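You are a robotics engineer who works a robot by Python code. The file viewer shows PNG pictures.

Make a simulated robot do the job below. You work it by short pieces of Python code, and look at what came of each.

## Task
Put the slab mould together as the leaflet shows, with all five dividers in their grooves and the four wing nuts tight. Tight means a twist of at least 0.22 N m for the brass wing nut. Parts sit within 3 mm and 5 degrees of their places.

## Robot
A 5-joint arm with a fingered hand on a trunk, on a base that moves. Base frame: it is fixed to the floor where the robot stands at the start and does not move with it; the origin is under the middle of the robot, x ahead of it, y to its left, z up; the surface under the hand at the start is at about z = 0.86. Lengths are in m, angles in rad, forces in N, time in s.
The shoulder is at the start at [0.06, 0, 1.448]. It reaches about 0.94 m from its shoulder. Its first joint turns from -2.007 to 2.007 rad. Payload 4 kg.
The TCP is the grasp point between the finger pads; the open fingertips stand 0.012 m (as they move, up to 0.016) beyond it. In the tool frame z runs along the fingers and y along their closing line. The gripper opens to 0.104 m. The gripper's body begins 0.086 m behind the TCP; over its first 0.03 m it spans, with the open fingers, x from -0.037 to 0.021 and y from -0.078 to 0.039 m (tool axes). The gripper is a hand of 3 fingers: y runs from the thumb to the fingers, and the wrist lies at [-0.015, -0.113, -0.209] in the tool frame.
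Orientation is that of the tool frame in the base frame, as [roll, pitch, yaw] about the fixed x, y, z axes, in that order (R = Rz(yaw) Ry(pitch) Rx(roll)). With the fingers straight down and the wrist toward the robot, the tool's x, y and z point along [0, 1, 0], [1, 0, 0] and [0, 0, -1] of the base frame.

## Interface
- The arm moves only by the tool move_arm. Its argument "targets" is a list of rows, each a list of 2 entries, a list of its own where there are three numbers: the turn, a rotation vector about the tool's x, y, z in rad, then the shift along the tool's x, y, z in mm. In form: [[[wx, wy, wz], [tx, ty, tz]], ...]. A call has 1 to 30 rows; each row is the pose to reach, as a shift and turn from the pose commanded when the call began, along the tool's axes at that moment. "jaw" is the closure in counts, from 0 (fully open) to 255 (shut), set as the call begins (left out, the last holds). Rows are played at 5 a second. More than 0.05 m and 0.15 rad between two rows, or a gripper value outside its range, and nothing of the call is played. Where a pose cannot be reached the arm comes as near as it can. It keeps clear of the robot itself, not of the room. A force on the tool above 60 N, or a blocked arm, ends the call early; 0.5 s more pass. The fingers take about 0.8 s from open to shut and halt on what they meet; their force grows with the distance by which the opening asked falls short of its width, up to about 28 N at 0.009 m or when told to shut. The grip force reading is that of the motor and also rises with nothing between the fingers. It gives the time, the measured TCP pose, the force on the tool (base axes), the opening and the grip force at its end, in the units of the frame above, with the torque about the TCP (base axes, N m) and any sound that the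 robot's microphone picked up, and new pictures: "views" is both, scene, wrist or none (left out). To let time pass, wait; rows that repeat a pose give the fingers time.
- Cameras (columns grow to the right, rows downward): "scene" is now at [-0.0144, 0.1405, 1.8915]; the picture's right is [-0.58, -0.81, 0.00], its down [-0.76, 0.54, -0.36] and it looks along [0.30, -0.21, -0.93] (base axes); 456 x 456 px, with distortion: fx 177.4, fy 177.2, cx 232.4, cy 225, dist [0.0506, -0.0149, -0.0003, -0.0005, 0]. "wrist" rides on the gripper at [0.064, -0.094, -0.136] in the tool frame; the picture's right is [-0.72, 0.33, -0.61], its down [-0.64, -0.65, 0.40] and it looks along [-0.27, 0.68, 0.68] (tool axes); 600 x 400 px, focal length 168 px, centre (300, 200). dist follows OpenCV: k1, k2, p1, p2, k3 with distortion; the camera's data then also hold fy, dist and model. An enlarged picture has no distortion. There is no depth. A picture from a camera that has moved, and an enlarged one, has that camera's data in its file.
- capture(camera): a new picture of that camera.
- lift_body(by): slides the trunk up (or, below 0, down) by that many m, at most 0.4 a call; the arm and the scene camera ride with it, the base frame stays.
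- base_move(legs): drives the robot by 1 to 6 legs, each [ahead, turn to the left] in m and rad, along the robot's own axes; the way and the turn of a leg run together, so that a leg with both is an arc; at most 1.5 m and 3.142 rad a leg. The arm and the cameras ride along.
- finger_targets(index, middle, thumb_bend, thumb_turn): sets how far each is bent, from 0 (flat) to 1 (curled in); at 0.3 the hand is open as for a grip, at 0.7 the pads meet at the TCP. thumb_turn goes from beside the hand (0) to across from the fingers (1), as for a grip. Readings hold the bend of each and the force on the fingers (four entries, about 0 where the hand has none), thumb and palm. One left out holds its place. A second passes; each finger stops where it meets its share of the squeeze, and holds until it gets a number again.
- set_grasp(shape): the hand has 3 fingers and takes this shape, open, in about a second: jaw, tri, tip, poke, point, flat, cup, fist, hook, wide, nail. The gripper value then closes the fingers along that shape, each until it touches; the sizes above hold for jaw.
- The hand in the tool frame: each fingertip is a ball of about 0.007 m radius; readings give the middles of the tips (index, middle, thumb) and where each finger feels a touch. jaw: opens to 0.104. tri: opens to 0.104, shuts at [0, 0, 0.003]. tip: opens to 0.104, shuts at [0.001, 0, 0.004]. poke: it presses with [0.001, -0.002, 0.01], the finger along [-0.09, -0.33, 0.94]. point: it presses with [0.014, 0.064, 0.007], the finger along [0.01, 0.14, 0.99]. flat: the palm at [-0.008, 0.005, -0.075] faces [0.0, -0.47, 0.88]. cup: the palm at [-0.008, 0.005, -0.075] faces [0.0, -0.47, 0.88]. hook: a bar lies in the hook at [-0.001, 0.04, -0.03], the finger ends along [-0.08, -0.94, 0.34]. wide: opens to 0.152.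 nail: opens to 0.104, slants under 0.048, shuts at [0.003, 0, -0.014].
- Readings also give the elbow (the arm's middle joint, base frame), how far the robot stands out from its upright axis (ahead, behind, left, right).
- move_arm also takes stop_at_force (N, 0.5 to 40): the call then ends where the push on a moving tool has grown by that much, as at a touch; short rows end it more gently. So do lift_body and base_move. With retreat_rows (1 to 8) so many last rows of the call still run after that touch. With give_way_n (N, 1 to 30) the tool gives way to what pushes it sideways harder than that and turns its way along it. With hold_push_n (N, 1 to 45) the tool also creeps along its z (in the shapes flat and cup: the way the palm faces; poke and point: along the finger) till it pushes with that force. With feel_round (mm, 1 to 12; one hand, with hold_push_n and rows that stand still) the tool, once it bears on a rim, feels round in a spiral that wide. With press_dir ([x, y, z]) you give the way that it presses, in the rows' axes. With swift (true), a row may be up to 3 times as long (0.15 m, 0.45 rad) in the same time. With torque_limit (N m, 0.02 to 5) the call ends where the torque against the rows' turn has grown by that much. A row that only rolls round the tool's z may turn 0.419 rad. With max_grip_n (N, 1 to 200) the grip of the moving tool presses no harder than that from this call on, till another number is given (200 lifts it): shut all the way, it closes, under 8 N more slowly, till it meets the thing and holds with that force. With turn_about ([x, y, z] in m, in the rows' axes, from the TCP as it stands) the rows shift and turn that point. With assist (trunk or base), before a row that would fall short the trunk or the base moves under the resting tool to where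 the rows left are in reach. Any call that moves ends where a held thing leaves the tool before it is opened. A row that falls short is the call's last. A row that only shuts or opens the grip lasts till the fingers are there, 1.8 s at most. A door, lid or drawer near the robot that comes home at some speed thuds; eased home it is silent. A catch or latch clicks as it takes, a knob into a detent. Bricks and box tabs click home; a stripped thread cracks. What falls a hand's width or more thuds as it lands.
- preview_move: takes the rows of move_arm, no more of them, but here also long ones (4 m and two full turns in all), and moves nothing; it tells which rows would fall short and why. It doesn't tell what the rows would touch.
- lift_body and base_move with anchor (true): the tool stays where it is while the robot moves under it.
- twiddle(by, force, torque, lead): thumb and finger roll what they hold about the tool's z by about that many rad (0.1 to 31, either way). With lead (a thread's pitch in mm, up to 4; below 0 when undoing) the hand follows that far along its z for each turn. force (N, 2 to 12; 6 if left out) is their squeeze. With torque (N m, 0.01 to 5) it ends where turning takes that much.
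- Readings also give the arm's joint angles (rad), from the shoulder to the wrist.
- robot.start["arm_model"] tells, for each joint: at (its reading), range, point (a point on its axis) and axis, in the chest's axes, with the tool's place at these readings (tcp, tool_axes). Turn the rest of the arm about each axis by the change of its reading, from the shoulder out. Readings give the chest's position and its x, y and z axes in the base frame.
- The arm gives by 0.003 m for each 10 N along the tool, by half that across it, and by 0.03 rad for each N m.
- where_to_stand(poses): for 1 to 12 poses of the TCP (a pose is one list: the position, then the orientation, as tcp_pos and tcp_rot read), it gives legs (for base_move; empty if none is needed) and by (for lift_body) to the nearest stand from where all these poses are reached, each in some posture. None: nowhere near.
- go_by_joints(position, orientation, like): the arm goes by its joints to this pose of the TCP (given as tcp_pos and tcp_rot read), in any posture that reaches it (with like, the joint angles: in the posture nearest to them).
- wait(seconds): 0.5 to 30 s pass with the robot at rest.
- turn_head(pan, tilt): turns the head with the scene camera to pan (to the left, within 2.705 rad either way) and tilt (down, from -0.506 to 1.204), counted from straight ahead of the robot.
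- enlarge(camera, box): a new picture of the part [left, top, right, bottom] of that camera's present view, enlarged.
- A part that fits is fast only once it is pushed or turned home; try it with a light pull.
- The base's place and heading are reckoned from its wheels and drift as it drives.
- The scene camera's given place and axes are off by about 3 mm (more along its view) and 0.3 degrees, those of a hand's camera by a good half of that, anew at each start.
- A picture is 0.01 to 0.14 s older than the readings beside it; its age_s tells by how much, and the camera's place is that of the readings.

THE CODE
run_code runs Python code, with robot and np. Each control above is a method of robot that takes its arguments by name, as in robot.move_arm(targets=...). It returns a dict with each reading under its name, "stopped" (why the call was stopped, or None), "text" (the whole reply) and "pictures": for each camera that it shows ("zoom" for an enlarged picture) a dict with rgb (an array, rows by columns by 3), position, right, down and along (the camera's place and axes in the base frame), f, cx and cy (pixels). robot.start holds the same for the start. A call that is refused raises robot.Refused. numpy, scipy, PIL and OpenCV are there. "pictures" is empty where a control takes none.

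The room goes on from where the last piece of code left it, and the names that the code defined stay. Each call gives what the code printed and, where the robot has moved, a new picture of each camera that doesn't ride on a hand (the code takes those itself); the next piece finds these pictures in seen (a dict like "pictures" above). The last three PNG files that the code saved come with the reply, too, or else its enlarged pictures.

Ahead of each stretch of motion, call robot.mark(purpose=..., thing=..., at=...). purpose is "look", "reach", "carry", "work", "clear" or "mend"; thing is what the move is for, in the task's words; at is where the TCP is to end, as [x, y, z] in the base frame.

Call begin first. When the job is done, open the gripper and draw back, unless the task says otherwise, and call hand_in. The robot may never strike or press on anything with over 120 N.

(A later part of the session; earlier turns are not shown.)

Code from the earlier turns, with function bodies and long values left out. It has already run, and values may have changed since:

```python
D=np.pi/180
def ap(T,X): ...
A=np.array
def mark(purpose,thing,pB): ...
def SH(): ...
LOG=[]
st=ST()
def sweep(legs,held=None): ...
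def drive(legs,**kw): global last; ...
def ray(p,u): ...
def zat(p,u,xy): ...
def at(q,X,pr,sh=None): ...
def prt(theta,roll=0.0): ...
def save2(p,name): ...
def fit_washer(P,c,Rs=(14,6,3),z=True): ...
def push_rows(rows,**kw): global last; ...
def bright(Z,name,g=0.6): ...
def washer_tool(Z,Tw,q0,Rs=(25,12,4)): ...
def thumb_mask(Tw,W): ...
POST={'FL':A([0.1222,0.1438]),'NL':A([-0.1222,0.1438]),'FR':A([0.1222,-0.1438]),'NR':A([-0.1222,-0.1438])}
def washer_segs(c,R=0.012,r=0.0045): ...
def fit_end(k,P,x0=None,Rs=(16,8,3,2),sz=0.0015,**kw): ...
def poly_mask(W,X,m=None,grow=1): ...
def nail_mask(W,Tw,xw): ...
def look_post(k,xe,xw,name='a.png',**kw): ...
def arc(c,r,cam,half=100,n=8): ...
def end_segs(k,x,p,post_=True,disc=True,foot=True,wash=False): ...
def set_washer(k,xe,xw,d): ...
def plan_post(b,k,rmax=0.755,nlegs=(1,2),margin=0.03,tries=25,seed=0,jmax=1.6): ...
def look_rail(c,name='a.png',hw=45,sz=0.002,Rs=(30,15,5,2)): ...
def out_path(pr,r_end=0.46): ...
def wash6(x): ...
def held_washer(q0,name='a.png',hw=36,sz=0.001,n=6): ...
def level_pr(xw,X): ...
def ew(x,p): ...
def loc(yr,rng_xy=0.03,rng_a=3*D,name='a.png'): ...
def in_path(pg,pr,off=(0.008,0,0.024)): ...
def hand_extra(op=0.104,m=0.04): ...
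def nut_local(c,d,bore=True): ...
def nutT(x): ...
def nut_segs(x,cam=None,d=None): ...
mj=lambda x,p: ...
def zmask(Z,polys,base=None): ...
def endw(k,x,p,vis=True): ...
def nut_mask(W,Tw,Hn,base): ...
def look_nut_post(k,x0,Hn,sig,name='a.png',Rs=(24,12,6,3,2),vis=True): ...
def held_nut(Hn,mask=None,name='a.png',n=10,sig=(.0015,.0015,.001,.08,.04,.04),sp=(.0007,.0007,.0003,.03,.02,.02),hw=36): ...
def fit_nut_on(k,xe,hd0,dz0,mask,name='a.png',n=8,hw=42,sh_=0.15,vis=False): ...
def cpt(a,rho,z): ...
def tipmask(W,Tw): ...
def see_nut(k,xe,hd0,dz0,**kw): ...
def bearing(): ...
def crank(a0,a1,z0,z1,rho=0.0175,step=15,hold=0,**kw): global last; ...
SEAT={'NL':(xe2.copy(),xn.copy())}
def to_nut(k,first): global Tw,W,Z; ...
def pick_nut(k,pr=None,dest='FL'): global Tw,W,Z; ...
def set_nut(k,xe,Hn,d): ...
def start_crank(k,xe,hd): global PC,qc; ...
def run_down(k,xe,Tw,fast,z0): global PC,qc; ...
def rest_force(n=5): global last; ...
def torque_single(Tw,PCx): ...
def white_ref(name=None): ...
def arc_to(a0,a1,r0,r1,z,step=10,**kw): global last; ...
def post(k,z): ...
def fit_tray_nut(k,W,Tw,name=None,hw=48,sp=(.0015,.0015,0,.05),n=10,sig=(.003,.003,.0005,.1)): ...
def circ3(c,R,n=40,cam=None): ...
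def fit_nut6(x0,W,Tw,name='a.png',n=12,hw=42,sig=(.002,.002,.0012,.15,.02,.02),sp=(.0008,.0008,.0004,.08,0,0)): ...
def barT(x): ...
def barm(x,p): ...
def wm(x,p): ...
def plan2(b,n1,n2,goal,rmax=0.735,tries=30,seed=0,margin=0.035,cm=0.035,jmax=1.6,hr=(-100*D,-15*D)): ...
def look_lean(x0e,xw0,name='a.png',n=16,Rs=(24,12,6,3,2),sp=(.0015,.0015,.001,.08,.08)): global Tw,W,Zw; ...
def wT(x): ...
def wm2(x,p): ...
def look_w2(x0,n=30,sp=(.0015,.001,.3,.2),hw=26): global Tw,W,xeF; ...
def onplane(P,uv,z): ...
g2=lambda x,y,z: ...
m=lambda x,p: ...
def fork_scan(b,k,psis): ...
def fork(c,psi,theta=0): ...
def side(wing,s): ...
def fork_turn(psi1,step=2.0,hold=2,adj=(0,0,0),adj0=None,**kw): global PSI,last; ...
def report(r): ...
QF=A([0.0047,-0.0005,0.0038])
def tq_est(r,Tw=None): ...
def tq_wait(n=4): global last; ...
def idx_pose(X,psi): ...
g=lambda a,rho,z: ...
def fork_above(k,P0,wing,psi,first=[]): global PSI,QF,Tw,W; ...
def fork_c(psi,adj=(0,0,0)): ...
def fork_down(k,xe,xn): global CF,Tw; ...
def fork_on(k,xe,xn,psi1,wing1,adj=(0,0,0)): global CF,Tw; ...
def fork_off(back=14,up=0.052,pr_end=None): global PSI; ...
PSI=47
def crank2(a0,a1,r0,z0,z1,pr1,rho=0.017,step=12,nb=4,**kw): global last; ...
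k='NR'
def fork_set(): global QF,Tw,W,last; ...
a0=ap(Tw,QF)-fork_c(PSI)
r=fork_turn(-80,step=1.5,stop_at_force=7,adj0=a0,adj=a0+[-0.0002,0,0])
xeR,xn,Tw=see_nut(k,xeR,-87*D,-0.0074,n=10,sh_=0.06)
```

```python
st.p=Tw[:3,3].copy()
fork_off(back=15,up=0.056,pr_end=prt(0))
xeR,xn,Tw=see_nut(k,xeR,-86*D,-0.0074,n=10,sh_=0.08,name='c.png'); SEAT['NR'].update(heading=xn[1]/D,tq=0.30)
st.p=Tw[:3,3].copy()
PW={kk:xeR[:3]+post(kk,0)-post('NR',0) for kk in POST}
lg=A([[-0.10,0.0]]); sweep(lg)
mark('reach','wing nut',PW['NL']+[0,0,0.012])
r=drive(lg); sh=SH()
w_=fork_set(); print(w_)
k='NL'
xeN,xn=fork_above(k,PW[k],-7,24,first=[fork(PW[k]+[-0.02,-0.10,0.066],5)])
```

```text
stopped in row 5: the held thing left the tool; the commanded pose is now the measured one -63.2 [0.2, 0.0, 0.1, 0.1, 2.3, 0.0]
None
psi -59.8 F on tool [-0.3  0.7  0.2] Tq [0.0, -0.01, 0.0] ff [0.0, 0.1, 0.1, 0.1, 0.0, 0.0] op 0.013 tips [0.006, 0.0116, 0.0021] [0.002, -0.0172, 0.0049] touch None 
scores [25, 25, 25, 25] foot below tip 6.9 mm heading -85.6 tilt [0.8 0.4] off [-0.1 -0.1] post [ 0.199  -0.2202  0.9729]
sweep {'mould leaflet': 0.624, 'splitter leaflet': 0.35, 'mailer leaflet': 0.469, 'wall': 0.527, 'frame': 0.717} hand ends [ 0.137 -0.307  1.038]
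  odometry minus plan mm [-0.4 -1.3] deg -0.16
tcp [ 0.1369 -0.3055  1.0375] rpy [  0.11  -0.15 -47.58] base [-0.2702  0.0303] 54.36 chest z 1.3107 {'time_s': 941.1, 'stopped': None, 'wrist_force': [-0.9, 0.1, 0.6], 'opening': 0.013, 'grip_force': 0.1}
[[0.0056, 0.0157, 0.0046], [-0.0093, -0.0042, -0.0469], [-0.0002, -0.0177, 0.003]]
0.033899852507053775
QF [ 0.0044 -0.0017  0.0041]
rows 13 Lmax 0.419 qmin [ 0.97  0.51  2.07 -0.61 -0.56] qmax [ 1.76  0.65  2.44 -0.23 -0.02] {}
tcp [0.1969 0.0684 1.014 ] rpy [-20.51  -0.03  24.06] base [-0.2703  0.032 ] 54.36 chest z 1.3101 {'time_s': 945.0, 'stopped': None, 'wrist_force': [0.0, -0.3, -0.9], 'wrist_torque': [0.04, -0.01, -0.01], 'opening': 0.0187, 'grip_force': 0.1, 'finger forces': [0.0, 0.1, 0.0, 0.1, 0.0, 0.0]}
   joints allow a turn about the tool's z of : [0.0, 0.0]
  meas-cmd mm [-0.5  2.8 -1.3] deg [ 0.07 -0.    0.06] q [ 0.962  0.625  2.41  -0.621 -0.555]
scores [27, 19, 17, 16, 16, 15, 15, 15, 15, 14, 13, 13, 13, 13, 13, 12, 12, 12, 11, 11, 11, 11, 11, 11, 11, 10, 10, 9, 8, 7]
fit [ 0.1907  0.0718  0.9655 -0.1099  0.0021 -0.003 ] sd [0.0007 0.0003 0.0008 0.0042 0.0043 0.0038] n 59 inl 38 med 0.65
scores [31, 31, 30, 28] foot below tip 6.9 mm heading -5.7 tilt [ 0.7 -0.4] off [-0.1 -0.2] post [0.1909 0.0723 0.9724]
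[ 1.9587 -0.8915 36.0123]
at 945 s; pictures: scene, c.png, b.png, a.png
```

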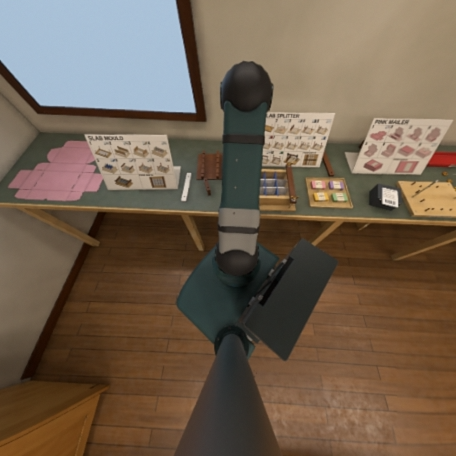

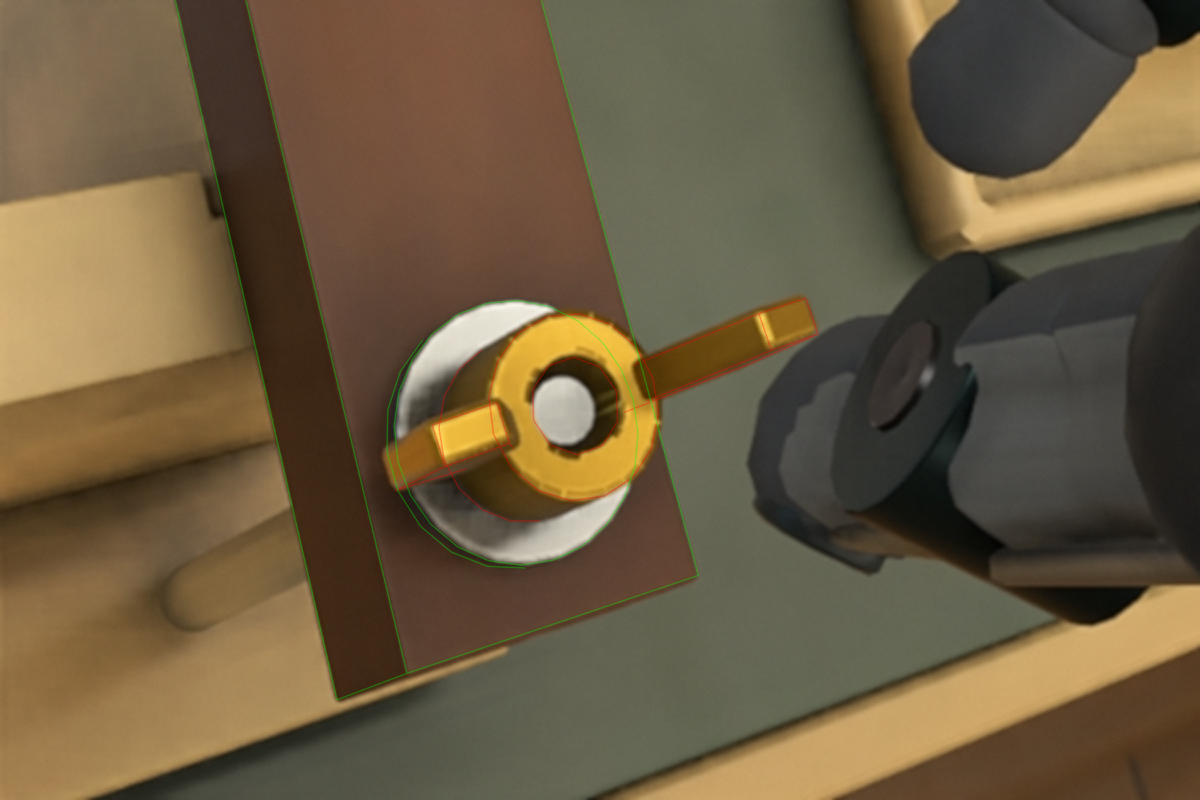

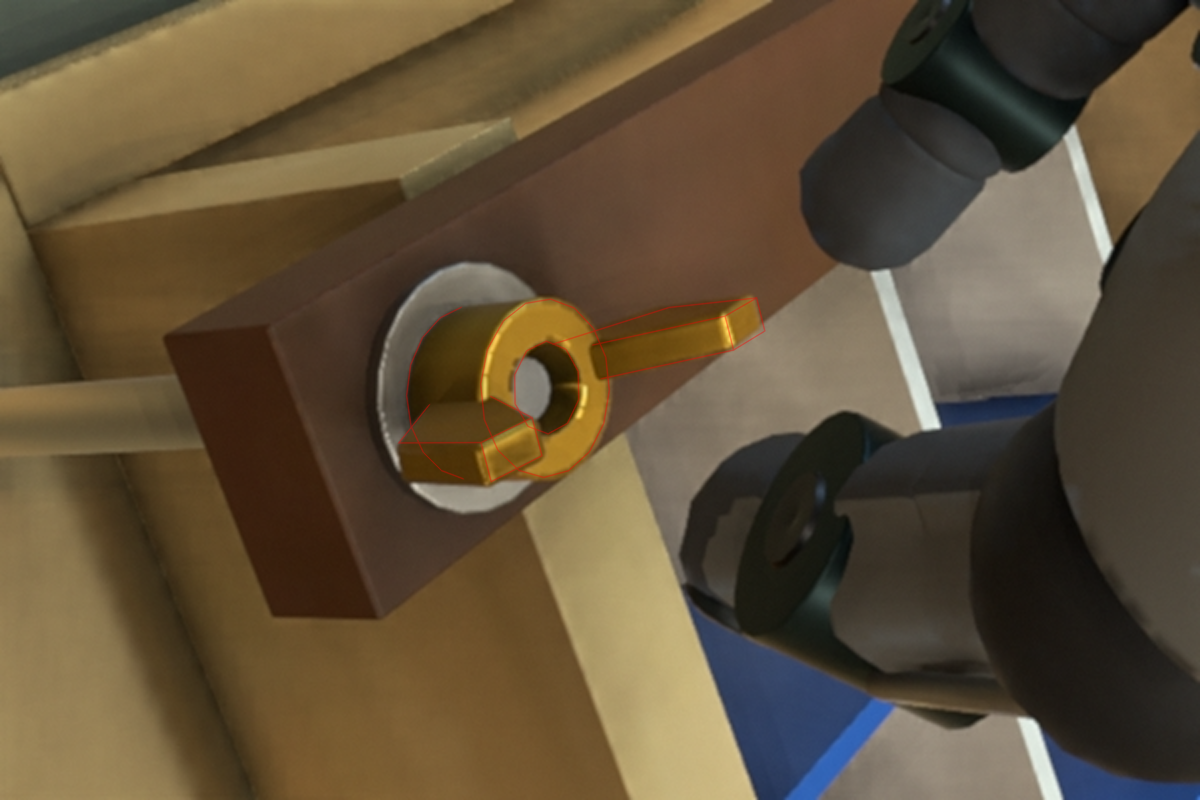

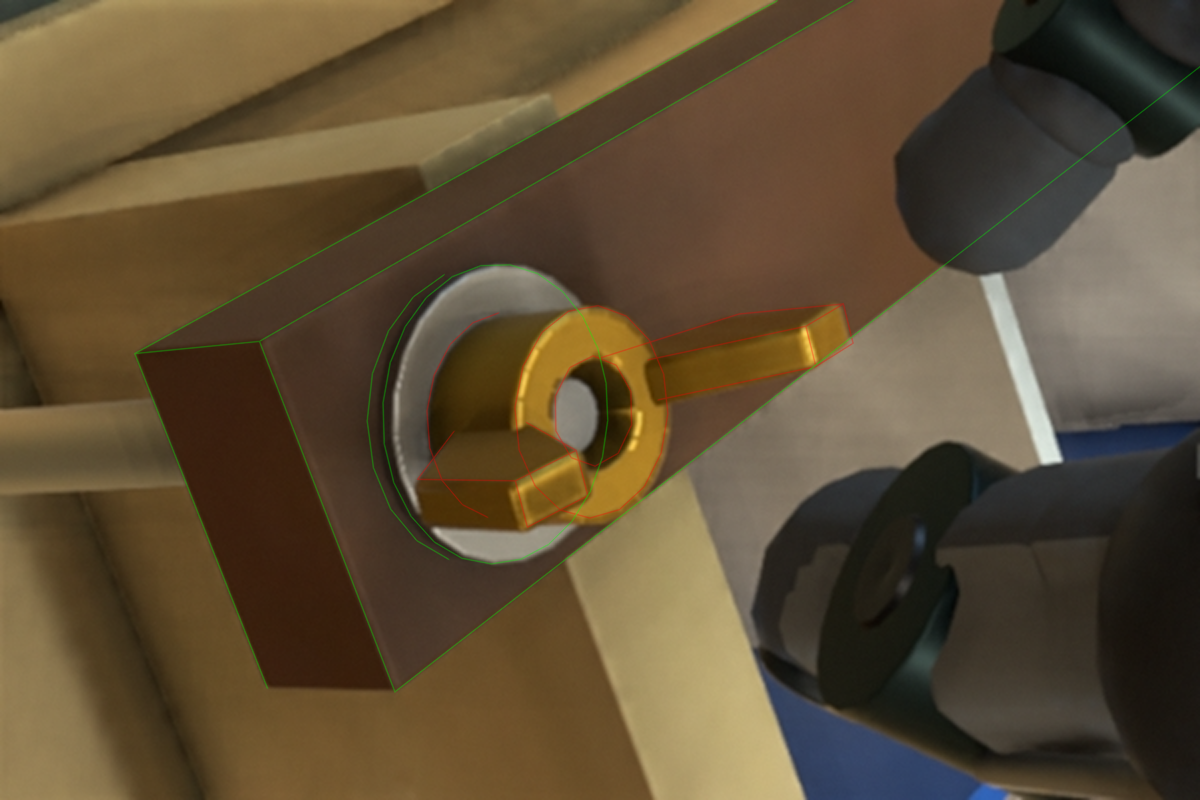

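```python
xeN,xn,r=fork_down(k,xeN,xn); h_before=xn[1]/D
if not r['stopped']:
    xeN,xn,r=fork_on(k,xeN,xn,5,-6.5,adj=side(0,-0.0003))
    print('turned',xn[1]/D-h_before)
```

```text
None
psi 24.0 F on tool [ 0.  -0.8  0.6] Tq [0.01, -0.03, 0.02] ff [0.0, 0.0, 0.0, 0.0, 0.4, 0.0] op 0.0188 tips [0.0056, 0.0157, 0.0046] [-0.0002, -0.0177, 0.003] touch [None, None, [0.0061, -0.015, -0.0026]] 
scores [27, 27, 27, 26] foot below tip 6.8 mm heading -6.2 tilt [ 0.9 -1.2] off [-0.1 -0.3] post [0.1912 0.072  0.9715]
[ 0.2468 -0.9588 10.3397]
psi 5.0 F on tool [-1.1 -5.5  1.2] Tq [0.06, -0.02, 0.21] ff [2.9, 0.0, 0.0, 0.0, 8.4, 0.1] op 0.0201 tips [0.0071, 0.0167, 0.0038] [-0.0024, -0.0167, 0.0041] touch [[0.0014, 0.0162, 0.0043], None, [0.0042, -0.0182, -0.0003]] 
(np.float64(0.195), np.float64(34.5))
scores [15, 14, 14, 13] foot below tip 8.0 mm heading -10.8 tilt [-1.3  0.8] off [0. 0.] post [0.1931 0.0708 0.9723]
[ 0.4537 -1.1339  8.3383]
turned -4.586691215989759
at 949 s; pictures: scene, b.png, a.png
```

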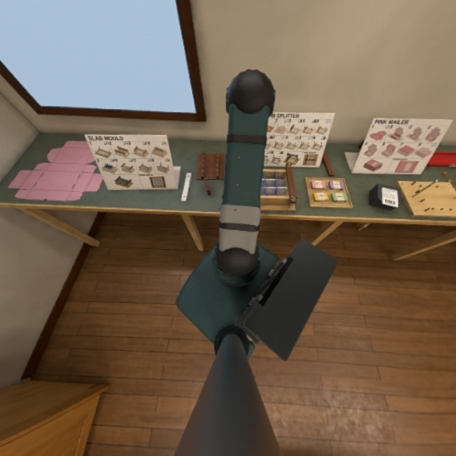

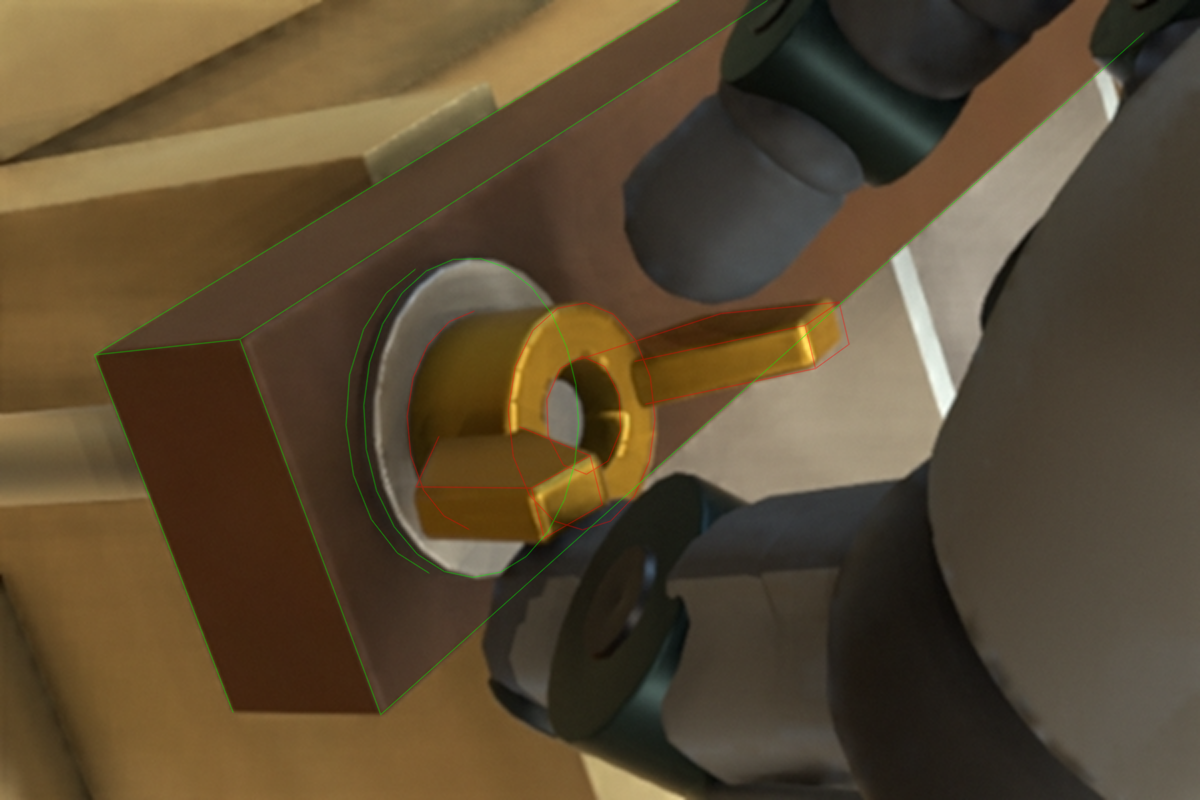

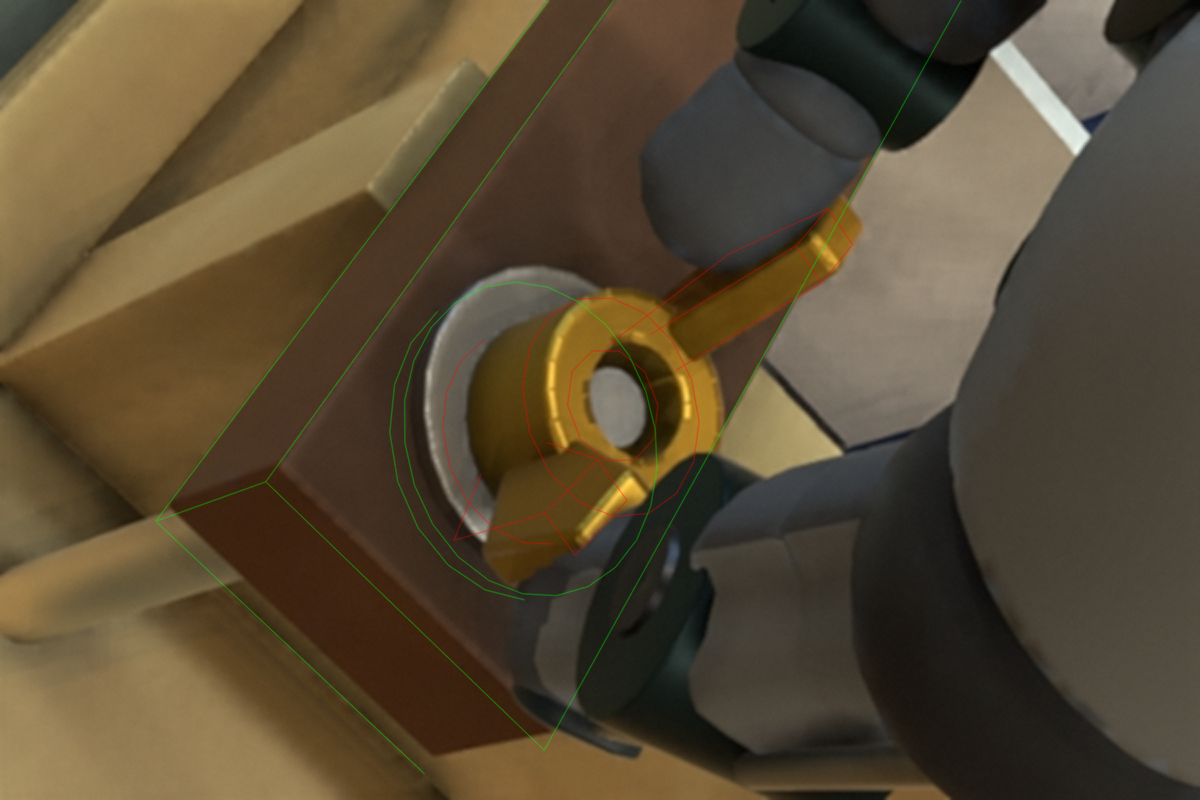

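```python
x0=xeN.copy(); x0[0]+=0.002; x0[3]=0.008
xeN,xn,Tw=see_nut(k,x0,-6*D,-0.0072,n=14,sh_=0.06); print(xeN,(ap(Tw,QF)-xeN[:3])*1000)
```

```text
scores [21, 21, 21, 20] foot below tip 7.0 mm heading -7.2 tilt [ 1.4 -0.1] off [-0.1 -0.1] post [0.1946 0.0709 0.9724]
[ 0.1946  0.0709  0.9724  0.0078 -0.     -0.      0.0094  0.      0.    ] [-1.0079 -1.1975  8.2294]
at 949 s; pictures: a.png
```

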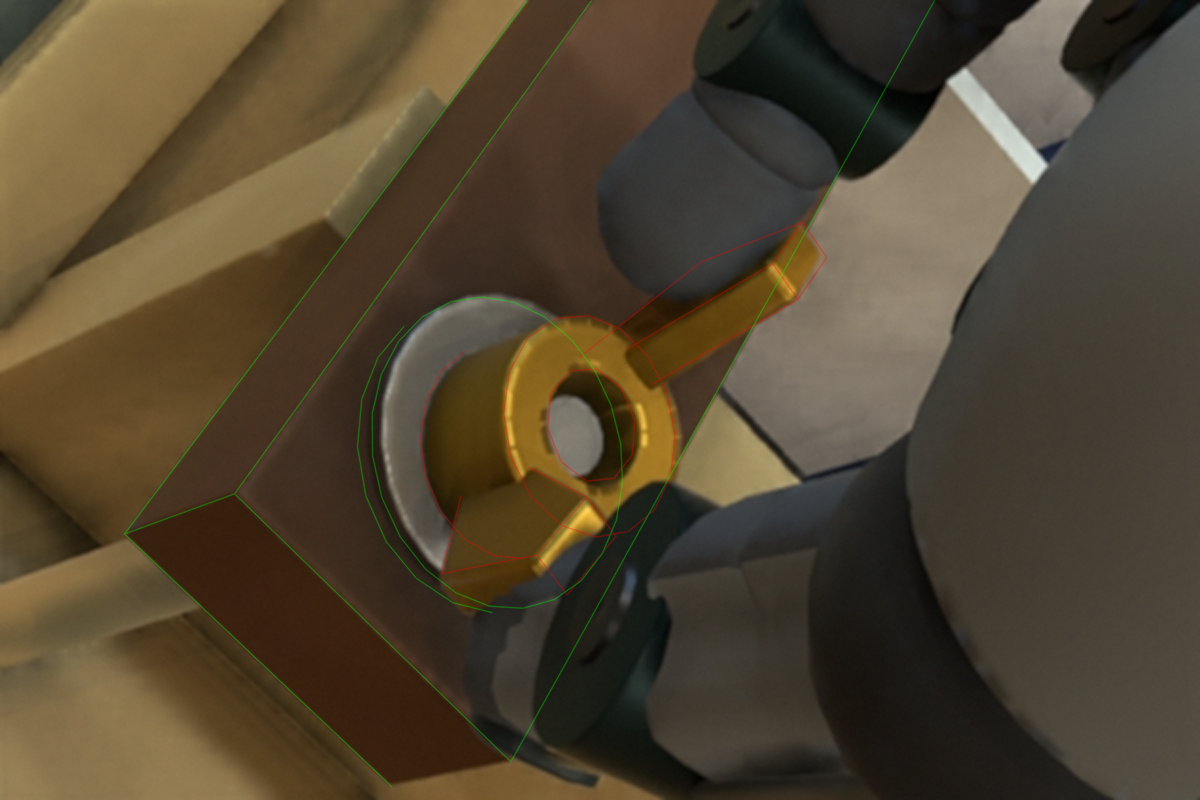

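```python
st.p=Tw[:3,3].copy(); CF=xeN[:3]+[0,0,0.0085]; a0=ap(Tw,QF)-fork_c(PSI)
r=fork_turn(-0.5,step=1.4,stop_at_force=10,adj0=a0,adj=a0+[0,-0.0008,0]); print(tq_est(r))
tq_wait(3)
xeN,xn,Tw=see_nut(k,xeN,-8*D,-0.0072,n=14,sh_=0.05); print((ap(Tw,QF)-xeN[:3])*1000)
```

```text
psi -0.5 F on tool [ 2.1 -5.9 -0.1] Tq [-0.05, -0.1, 0.38] ff [7.7, 0.1, 0.1, 0.0, 13.7, 0.0] op 0.0201 tips [0.005, 0.0165, 0.0056] [-0.0012, -0.0191, 0.001] touch [[0.0011, 0.0157, 0.0055], None, [0.0038, -0.0182, -0.0002]] 
(np.float64(0.364), np.float64(34.0))
wrist tz [0.36, 0.36, 0.38] mean 0.367 fingers [np.float64(0.355), np.float64(0.353), np.float64(0.353)]
scores [21, 21, 20, 20] foot below tip 6.6 mm heading -13.2 tilt [0.8 0. ] off [-0.2 -0.3] post [0.1933 0.0718 0.9727]
[-0.4334 -0.5665  8.6442]
at 952 s; pictures: scene, a.png
```

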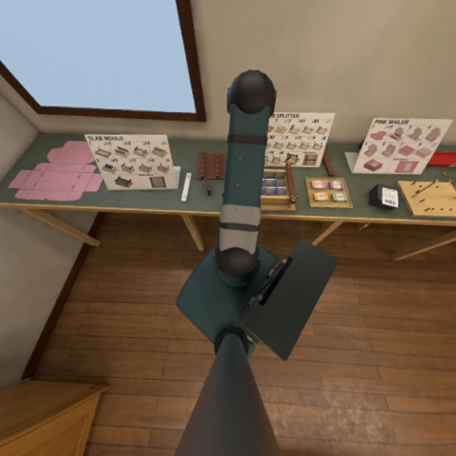

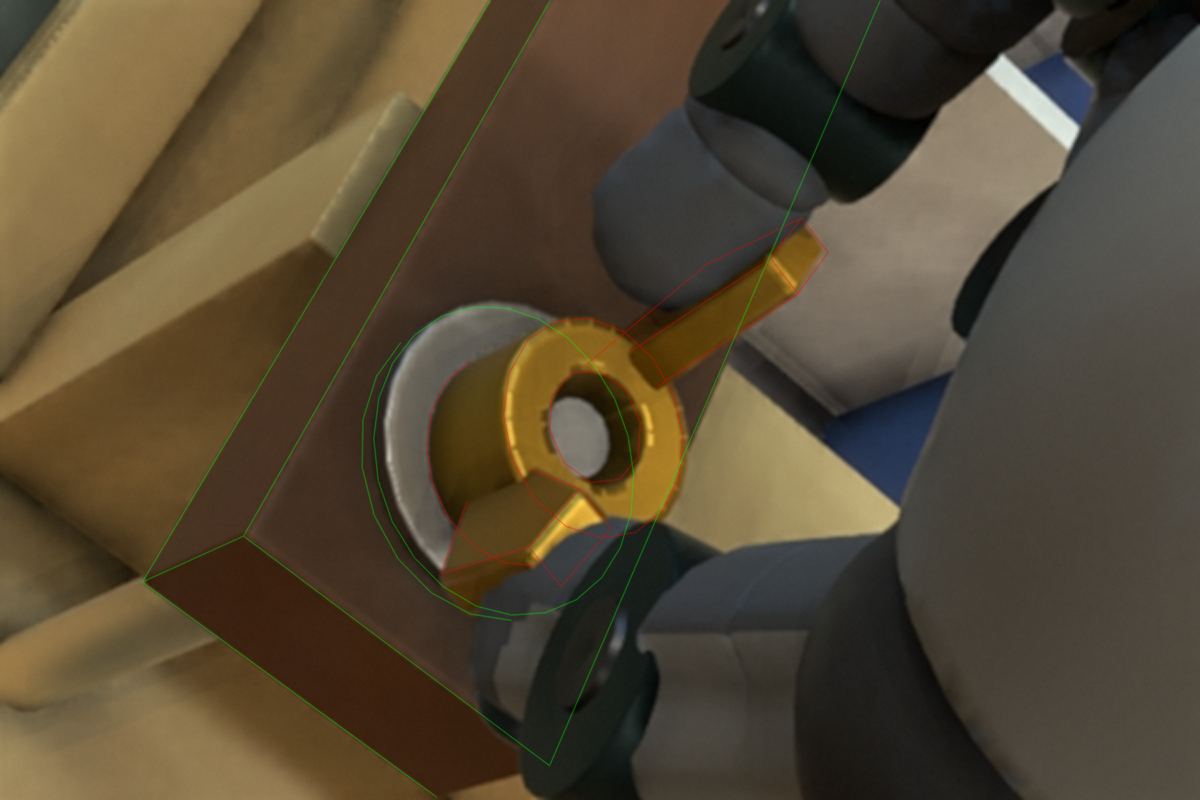

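```python
st.p=Tw[:3,3].copy()
fork_off(back=16,up=0.03)
xeN,xn,Tw=see_nut(k,xeN,-12*D,-0.0072,n=10,sh_=0.06,name='c.png'); SEAT['NL'].update(heading=xn[1]/D,tq=0.36)
st.p=Tw[:3,3].copy()
w_=fork_set(); print(w_)
k='FL'; PL=xeN[:3]+post('FL',0)-post('NL',0)
xeL,xn=fork_above(k,PL,-39,-9,first=[fork((PL+xeN[:3])/2+[0,0,0.05],3)])
```

```text
stopped in row 5: the held thing left the tool; the commanded pose is now the measured one 10.6 [0.0, 0.1, 0.0, 0.0, 4.5, 0.0]
None
psi 17.5 F on tool [0.  0.3 0. ] Tq [-0.04, 0.01, 0.0] ff [0.1, 0.0, 0.1, 0.0, 0.0, 0.0] op 0.0124 tips [0.0058, 0.0164, 0.0042] [0.0073, -0.0111, -0.0005] touch None 
scores [31, 31, 31, 31] foot below tip 6.7 mm heading -10.9 tilt [-0.  -0.3] off [-0.1 -0.3] post [0.1934 0.0729 0.9736]
[[0.0058, 0.0164, 0.0042], [-0.0093, -0.0042, -0.0469], [0.0, -0.0169, 0.003]]
0.033801331334727035
QF [ 0.0046 -0.0009  0.0039]
rows 9 Lmax 0.563 qmin [ 0.97  0.61  1.48 -0.5  -0.38] qmax [0.99 0.97 2.35 0.04 0.15] {}
tcp [0.4378 0.0679 1.013 ] rpy [ 4.93  0.03 -9.13] base [-0.2698  0.0307] 54.36 chest z 1.31 {'time_s': 957.8, 'stopped': None, 'wrist_force': [0.5, 0.5, -0.2], 'wrist_torque': [0.01, -0.02, 0.0], 'opening': 0.019, 'grip_force': 0.1, 'finger forces': [0.0, 0.0, 0.0, 0.0, 0.2, 0.0]}
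   joints allow a turn about the tool's z of : [0.0, 0.0]
  meas-cmd mm [-0.1 -3.7 -1.1] deg [-0.11  0.05 -0.13] q [0.997 0.974 1.478 0.04  0.141]
scores [33, 33, 32, 31, 31, 28, 26, 26, 21, 21, 20, 16, 16, 16, 16, 16, 15, 15, 15, 15, 15, 14, 14, 14, 14, 14, 13, 12, 11, 10]
fit [ 0.4379  0.0758  0.9683 -0.7021 -0.0014 -0.0024] sd [0.0004 0.0003 0.0008 0.0041 0.0041 0.0039] n 57 inl 44 med 0.34
scores [27, 27, 27, 27] foot below tip 8.5 mm heading -39.1 tilt [-0.5 -0.2] off [0.2 0.1] post [0.4393 0.0743 0.9729]
[-0.8947 -1.707  36.468 ]
at 958 s; pictures: scene, c.png, b.png, a.png
```

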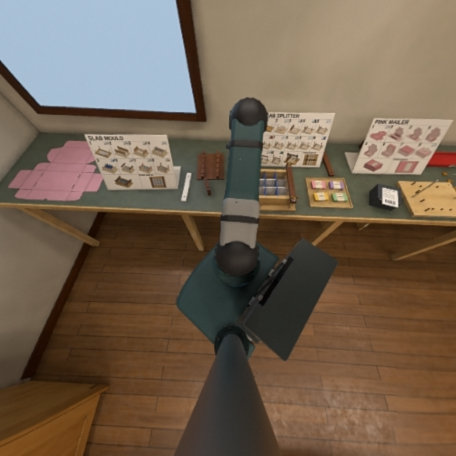

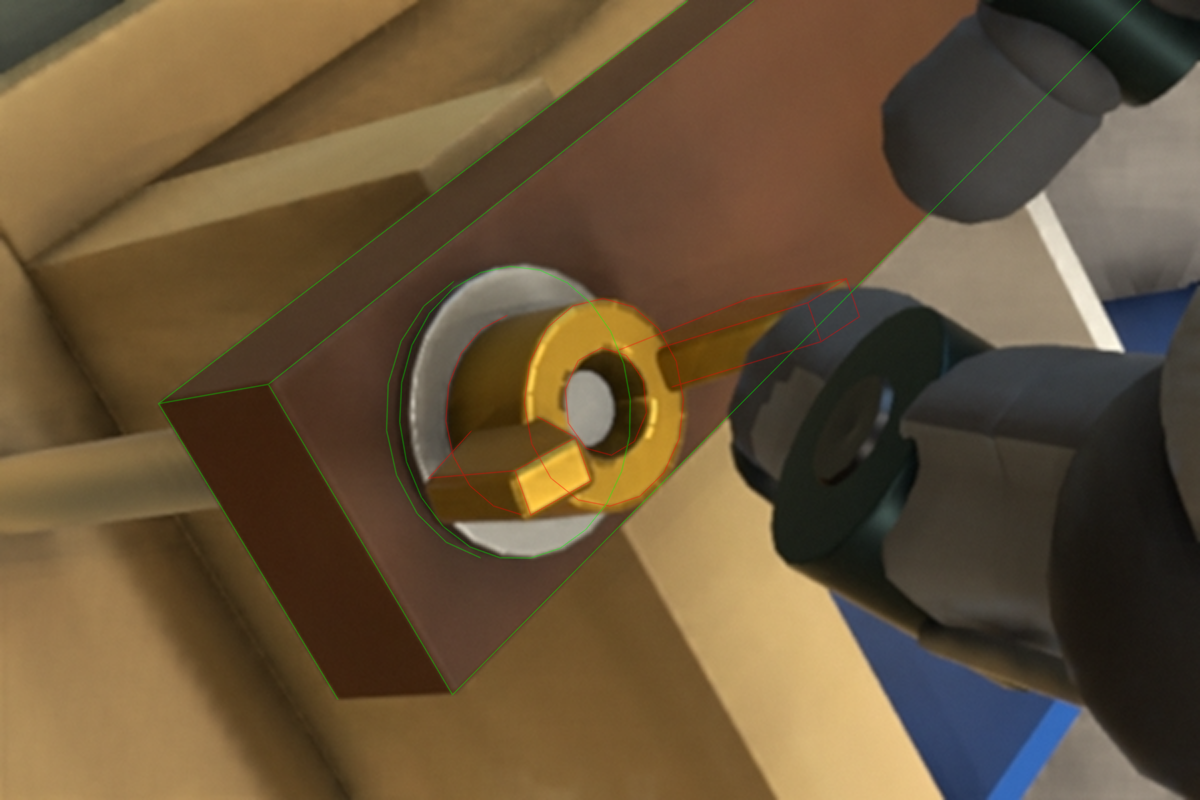

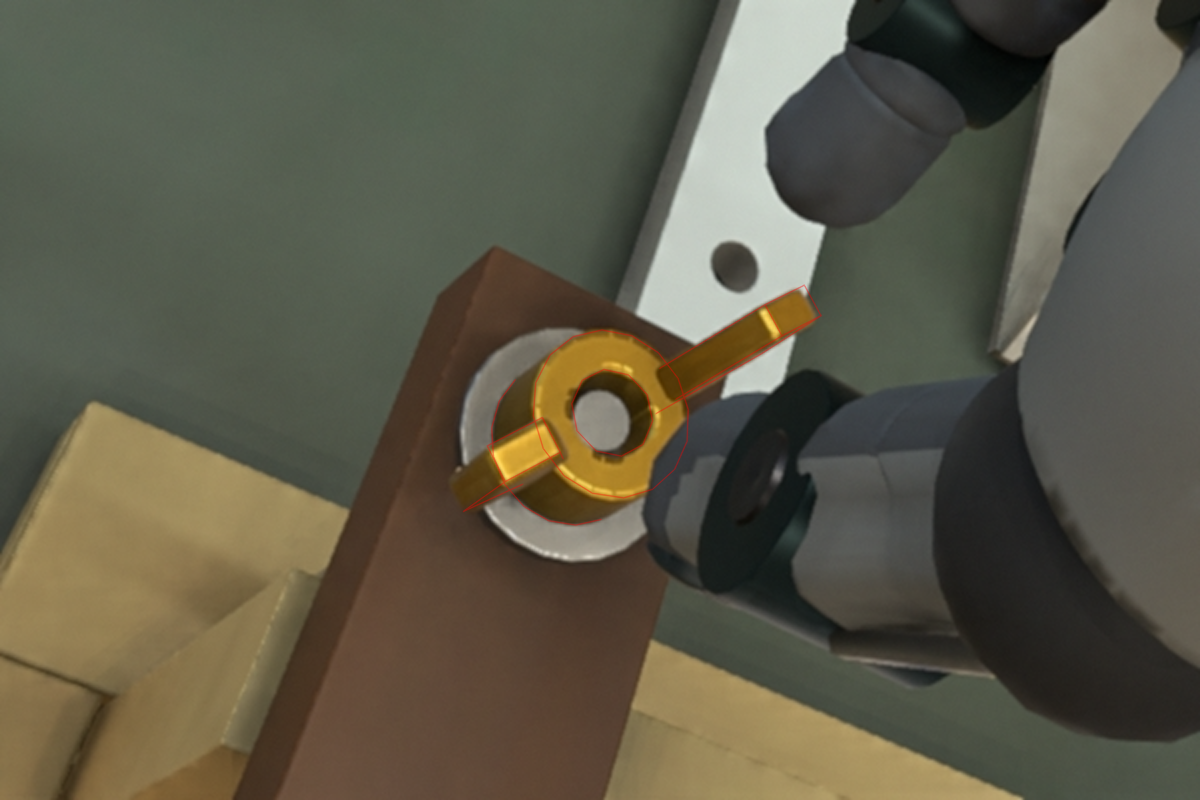

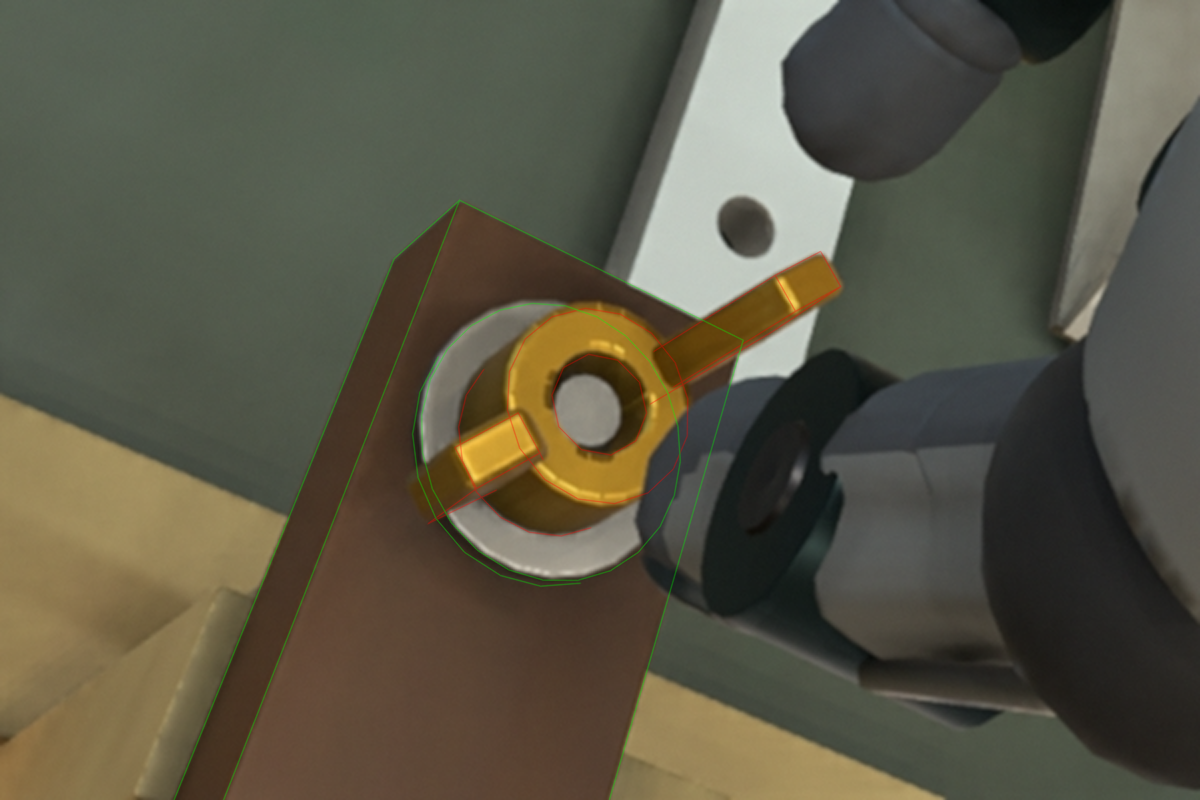

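```python
xeL,xn,r=fork_down(k,xeL,xn); h_before=xn[1]/D
if not r['stopped']:
    xeL,xn,r=fork_on(k,xeL,xn,-29.5,-40,adj=side(-35,-0.0004))
    print('turned',xn[1]/D-h_before); tq_wait(2)
```

```text
None
psi -9.0 F on tool [-0.2 -0.3 -0.2] Tq [-0.01, -0.01, -0.01] ff [0.0, 0.1, 0.1, 0.0, 0.0, 0.0] op 0.019 tips [0.0058, 0.0164, 0.0042] [0.0, -0.0169, 0.003] touch None 
scores [24, 23, 23, 22] foot below tip 8.1 mm heading -39.5 tilt [0.2 0.2] off [0.2 0.4] post [0.439  0.075  0.9728]
[ 0.2409 -0.6059  8.902 ]
psi -29.5 F on tool [ 0.4 -1.2  1.8] Tq [-0.04, 0.05, 0.25] ff [8.1, 0.0, 0.0, 0.0, 8.9, 0.1] op 0.0181 tips [0.0055, 0.0155, 0.0028] [0.0, -0.0169, 0.003] touch [[0.0018, 0.0184, 0.0002], None, [0.0053, -0.0164, 0.0046]] 
(np.float64(0.297), np.float64(35.0))
scores [15, 13, 13, 13] foot below tip 7.8 mm heading -43.1 tilt [-1.4 -0.9] off [-0.  0.] post [0.4396 0.0739 0.9731]
[-1.6783  1.2728  8.0672]
turned -3.633717938889717
wrist tz [0.21, 0.22] mean 0.215 fingers [np.float64(0.217), np.float64(0.208)]
at 964 s; pictures: scene, b.png, a.png
```

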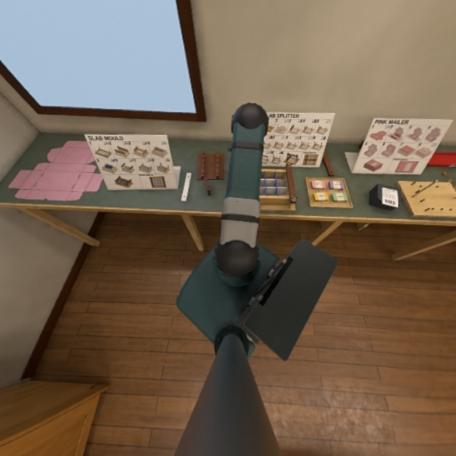

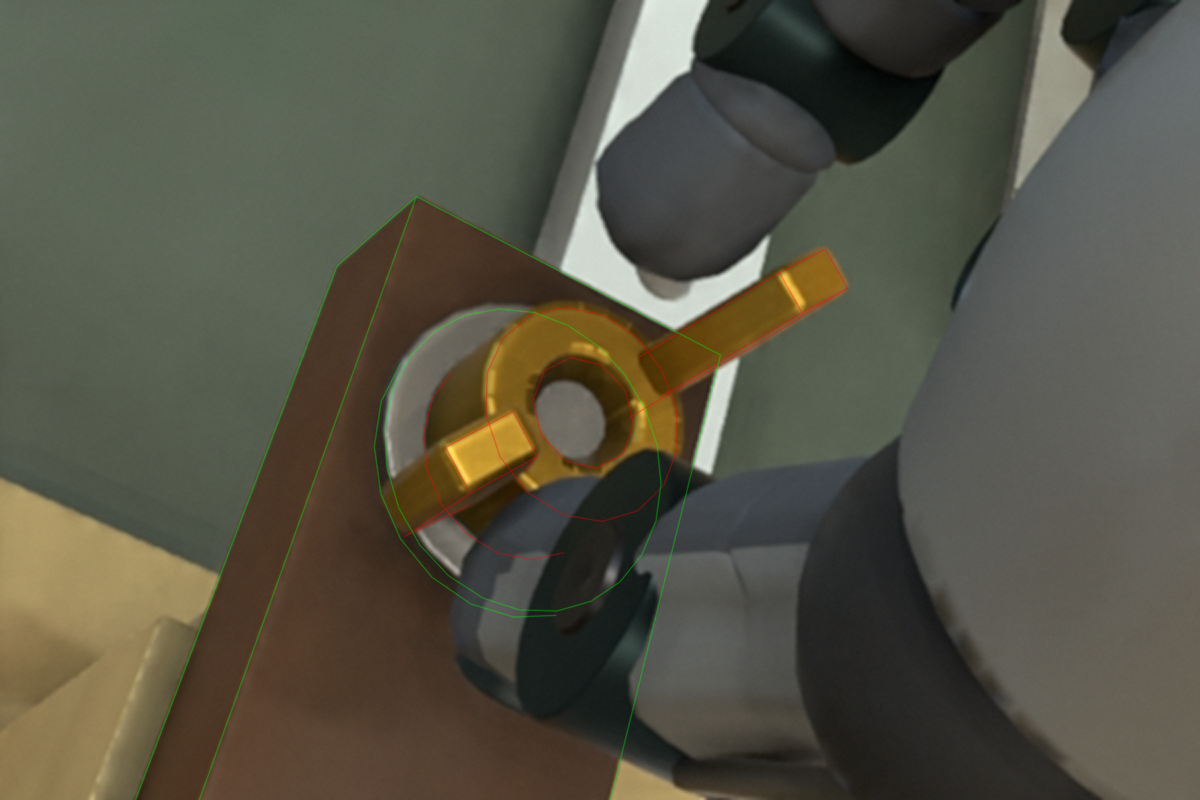

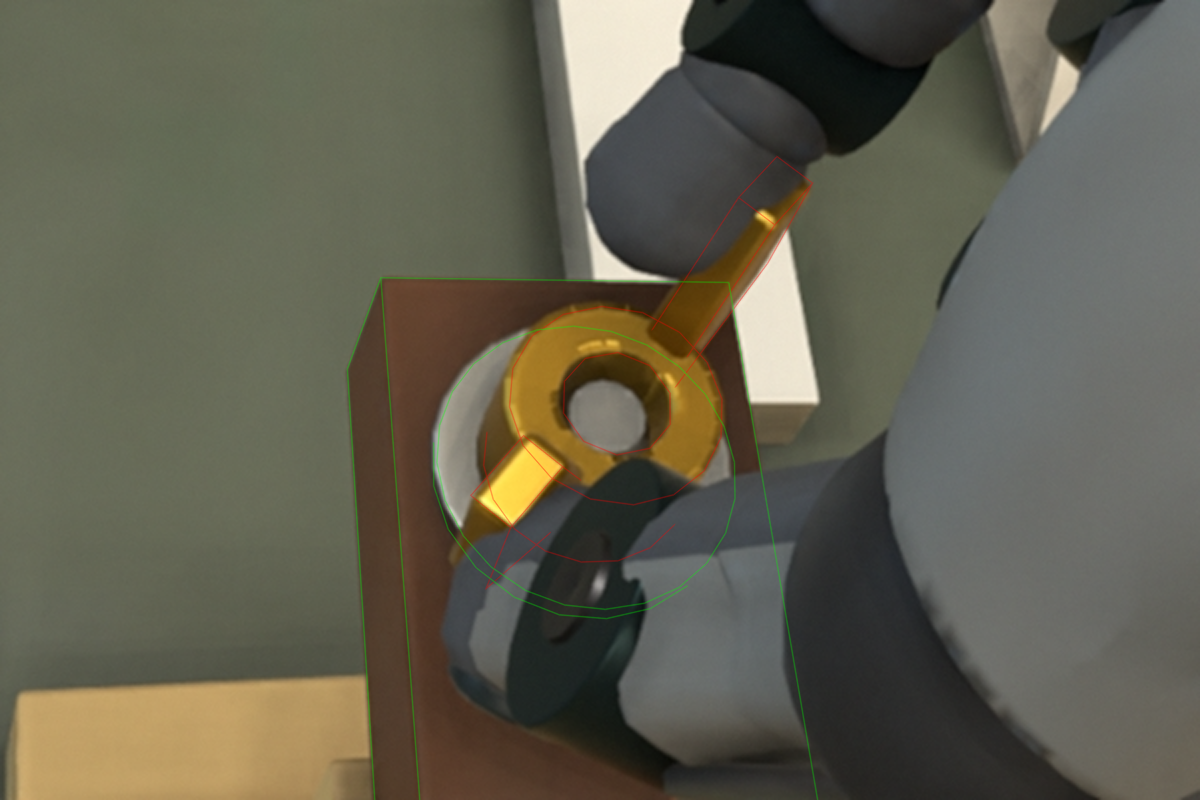

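```python
st.p=Tw[:3,3].copy(); CF=xeL[:3]+[0,0,0.0085]; a0=ap(Tw,QF)-fork_c(PSI)
r=fork_turn(-37.5,step=1.6,stop_at_force=9,adj0=a0,adj=a0+[0.0002,-0.0002,0]); print(tq_est(r))
tq_wait(3)
xeL,xn,Tw=see_nut(k,xeL,-48*D,-0.0078,n=14,sh_=0.05); print((ap(Tw,QF)-xeL[:3])*1000)
```

```text
psi -37.5 F on tool [-0.8 -2.   1.5] Tq [-0.06, 0.03, 0.37] ff [8.4, 0.0, 0.0, 0.0, 12.7, 0.0] op 0.0194 tips [0.0058, 0.0159, 0.004] [-0.0008, -0.0171, 0.003] touch [[0.0048, 0.0193, -0.0017], None, [0.0039, -0.016, 0.0058]] 
(np.float64(0.373), np.float64(35.3))
wrist tz [0.33, 0.32, 0.35] mean 0.333 fingers [np.float64(0.379), np.float64(0.378), np.float64(0.374)]
scores [15, 12, 12, 12] foot below tip 7.7 mm heading -58.2 tilt [-0.3 -0.5] off [0. 0.] post [0.4386 0.0727 0.9737]
[-2.8698  1.2209  8.1849]
at 967 s; pictures: scene, a.png
```

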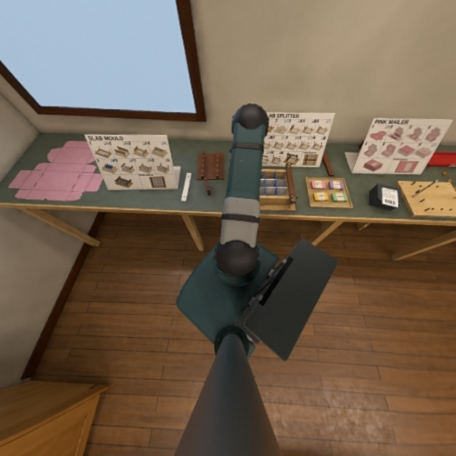

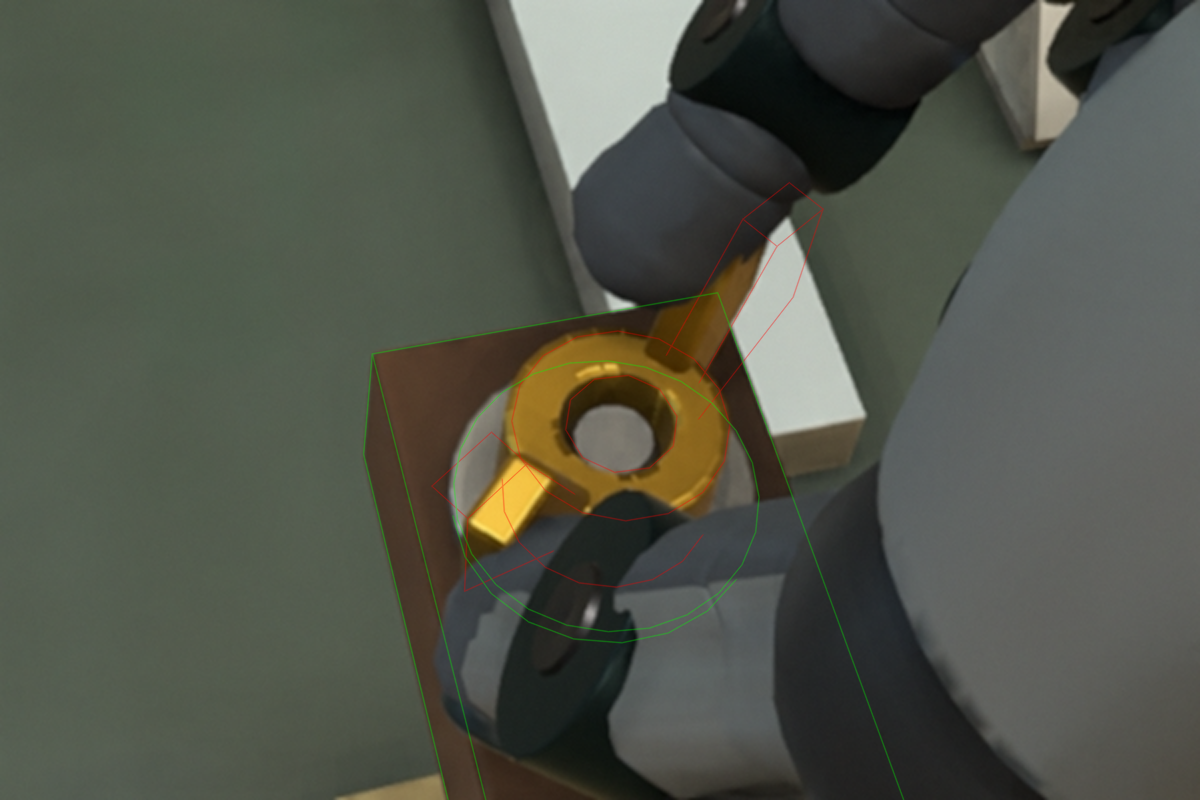

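```python
st.p=Tw[:3,3].copy(); fork_off(back=15,up=0.056,pr_end=prt(0))
see_nut('FL',xeL,-48*D,-0.0077,n=10,sh_=0.08)
```

```text
stopped in row 5: the held thing left the tool; the commanded pose is now the measured one -29.3 [0.1, 0.0, 0.0, 0.0, 1.2, 0.0]
None
psi -20.5 F on tool [-0.4  0.2 -0.7] Tq [0.02, 0.02, 0.02] ff [0.0, 0.0, 0.0, 0.1, 0.0, 0.1] op 0.0192 tips [0.0064, 0.017, 0.0046] [0.0004, -0.017, 0.0034] touch None 
scores [30, 30, 30, 29] foot below tip 8.3 mm heading -46.3 tilt [-0.2 -0.3] off [0.1 0.2] post [0.4392 0.0746 0.9733]
at 971 s; pictures: scene, a.png
```

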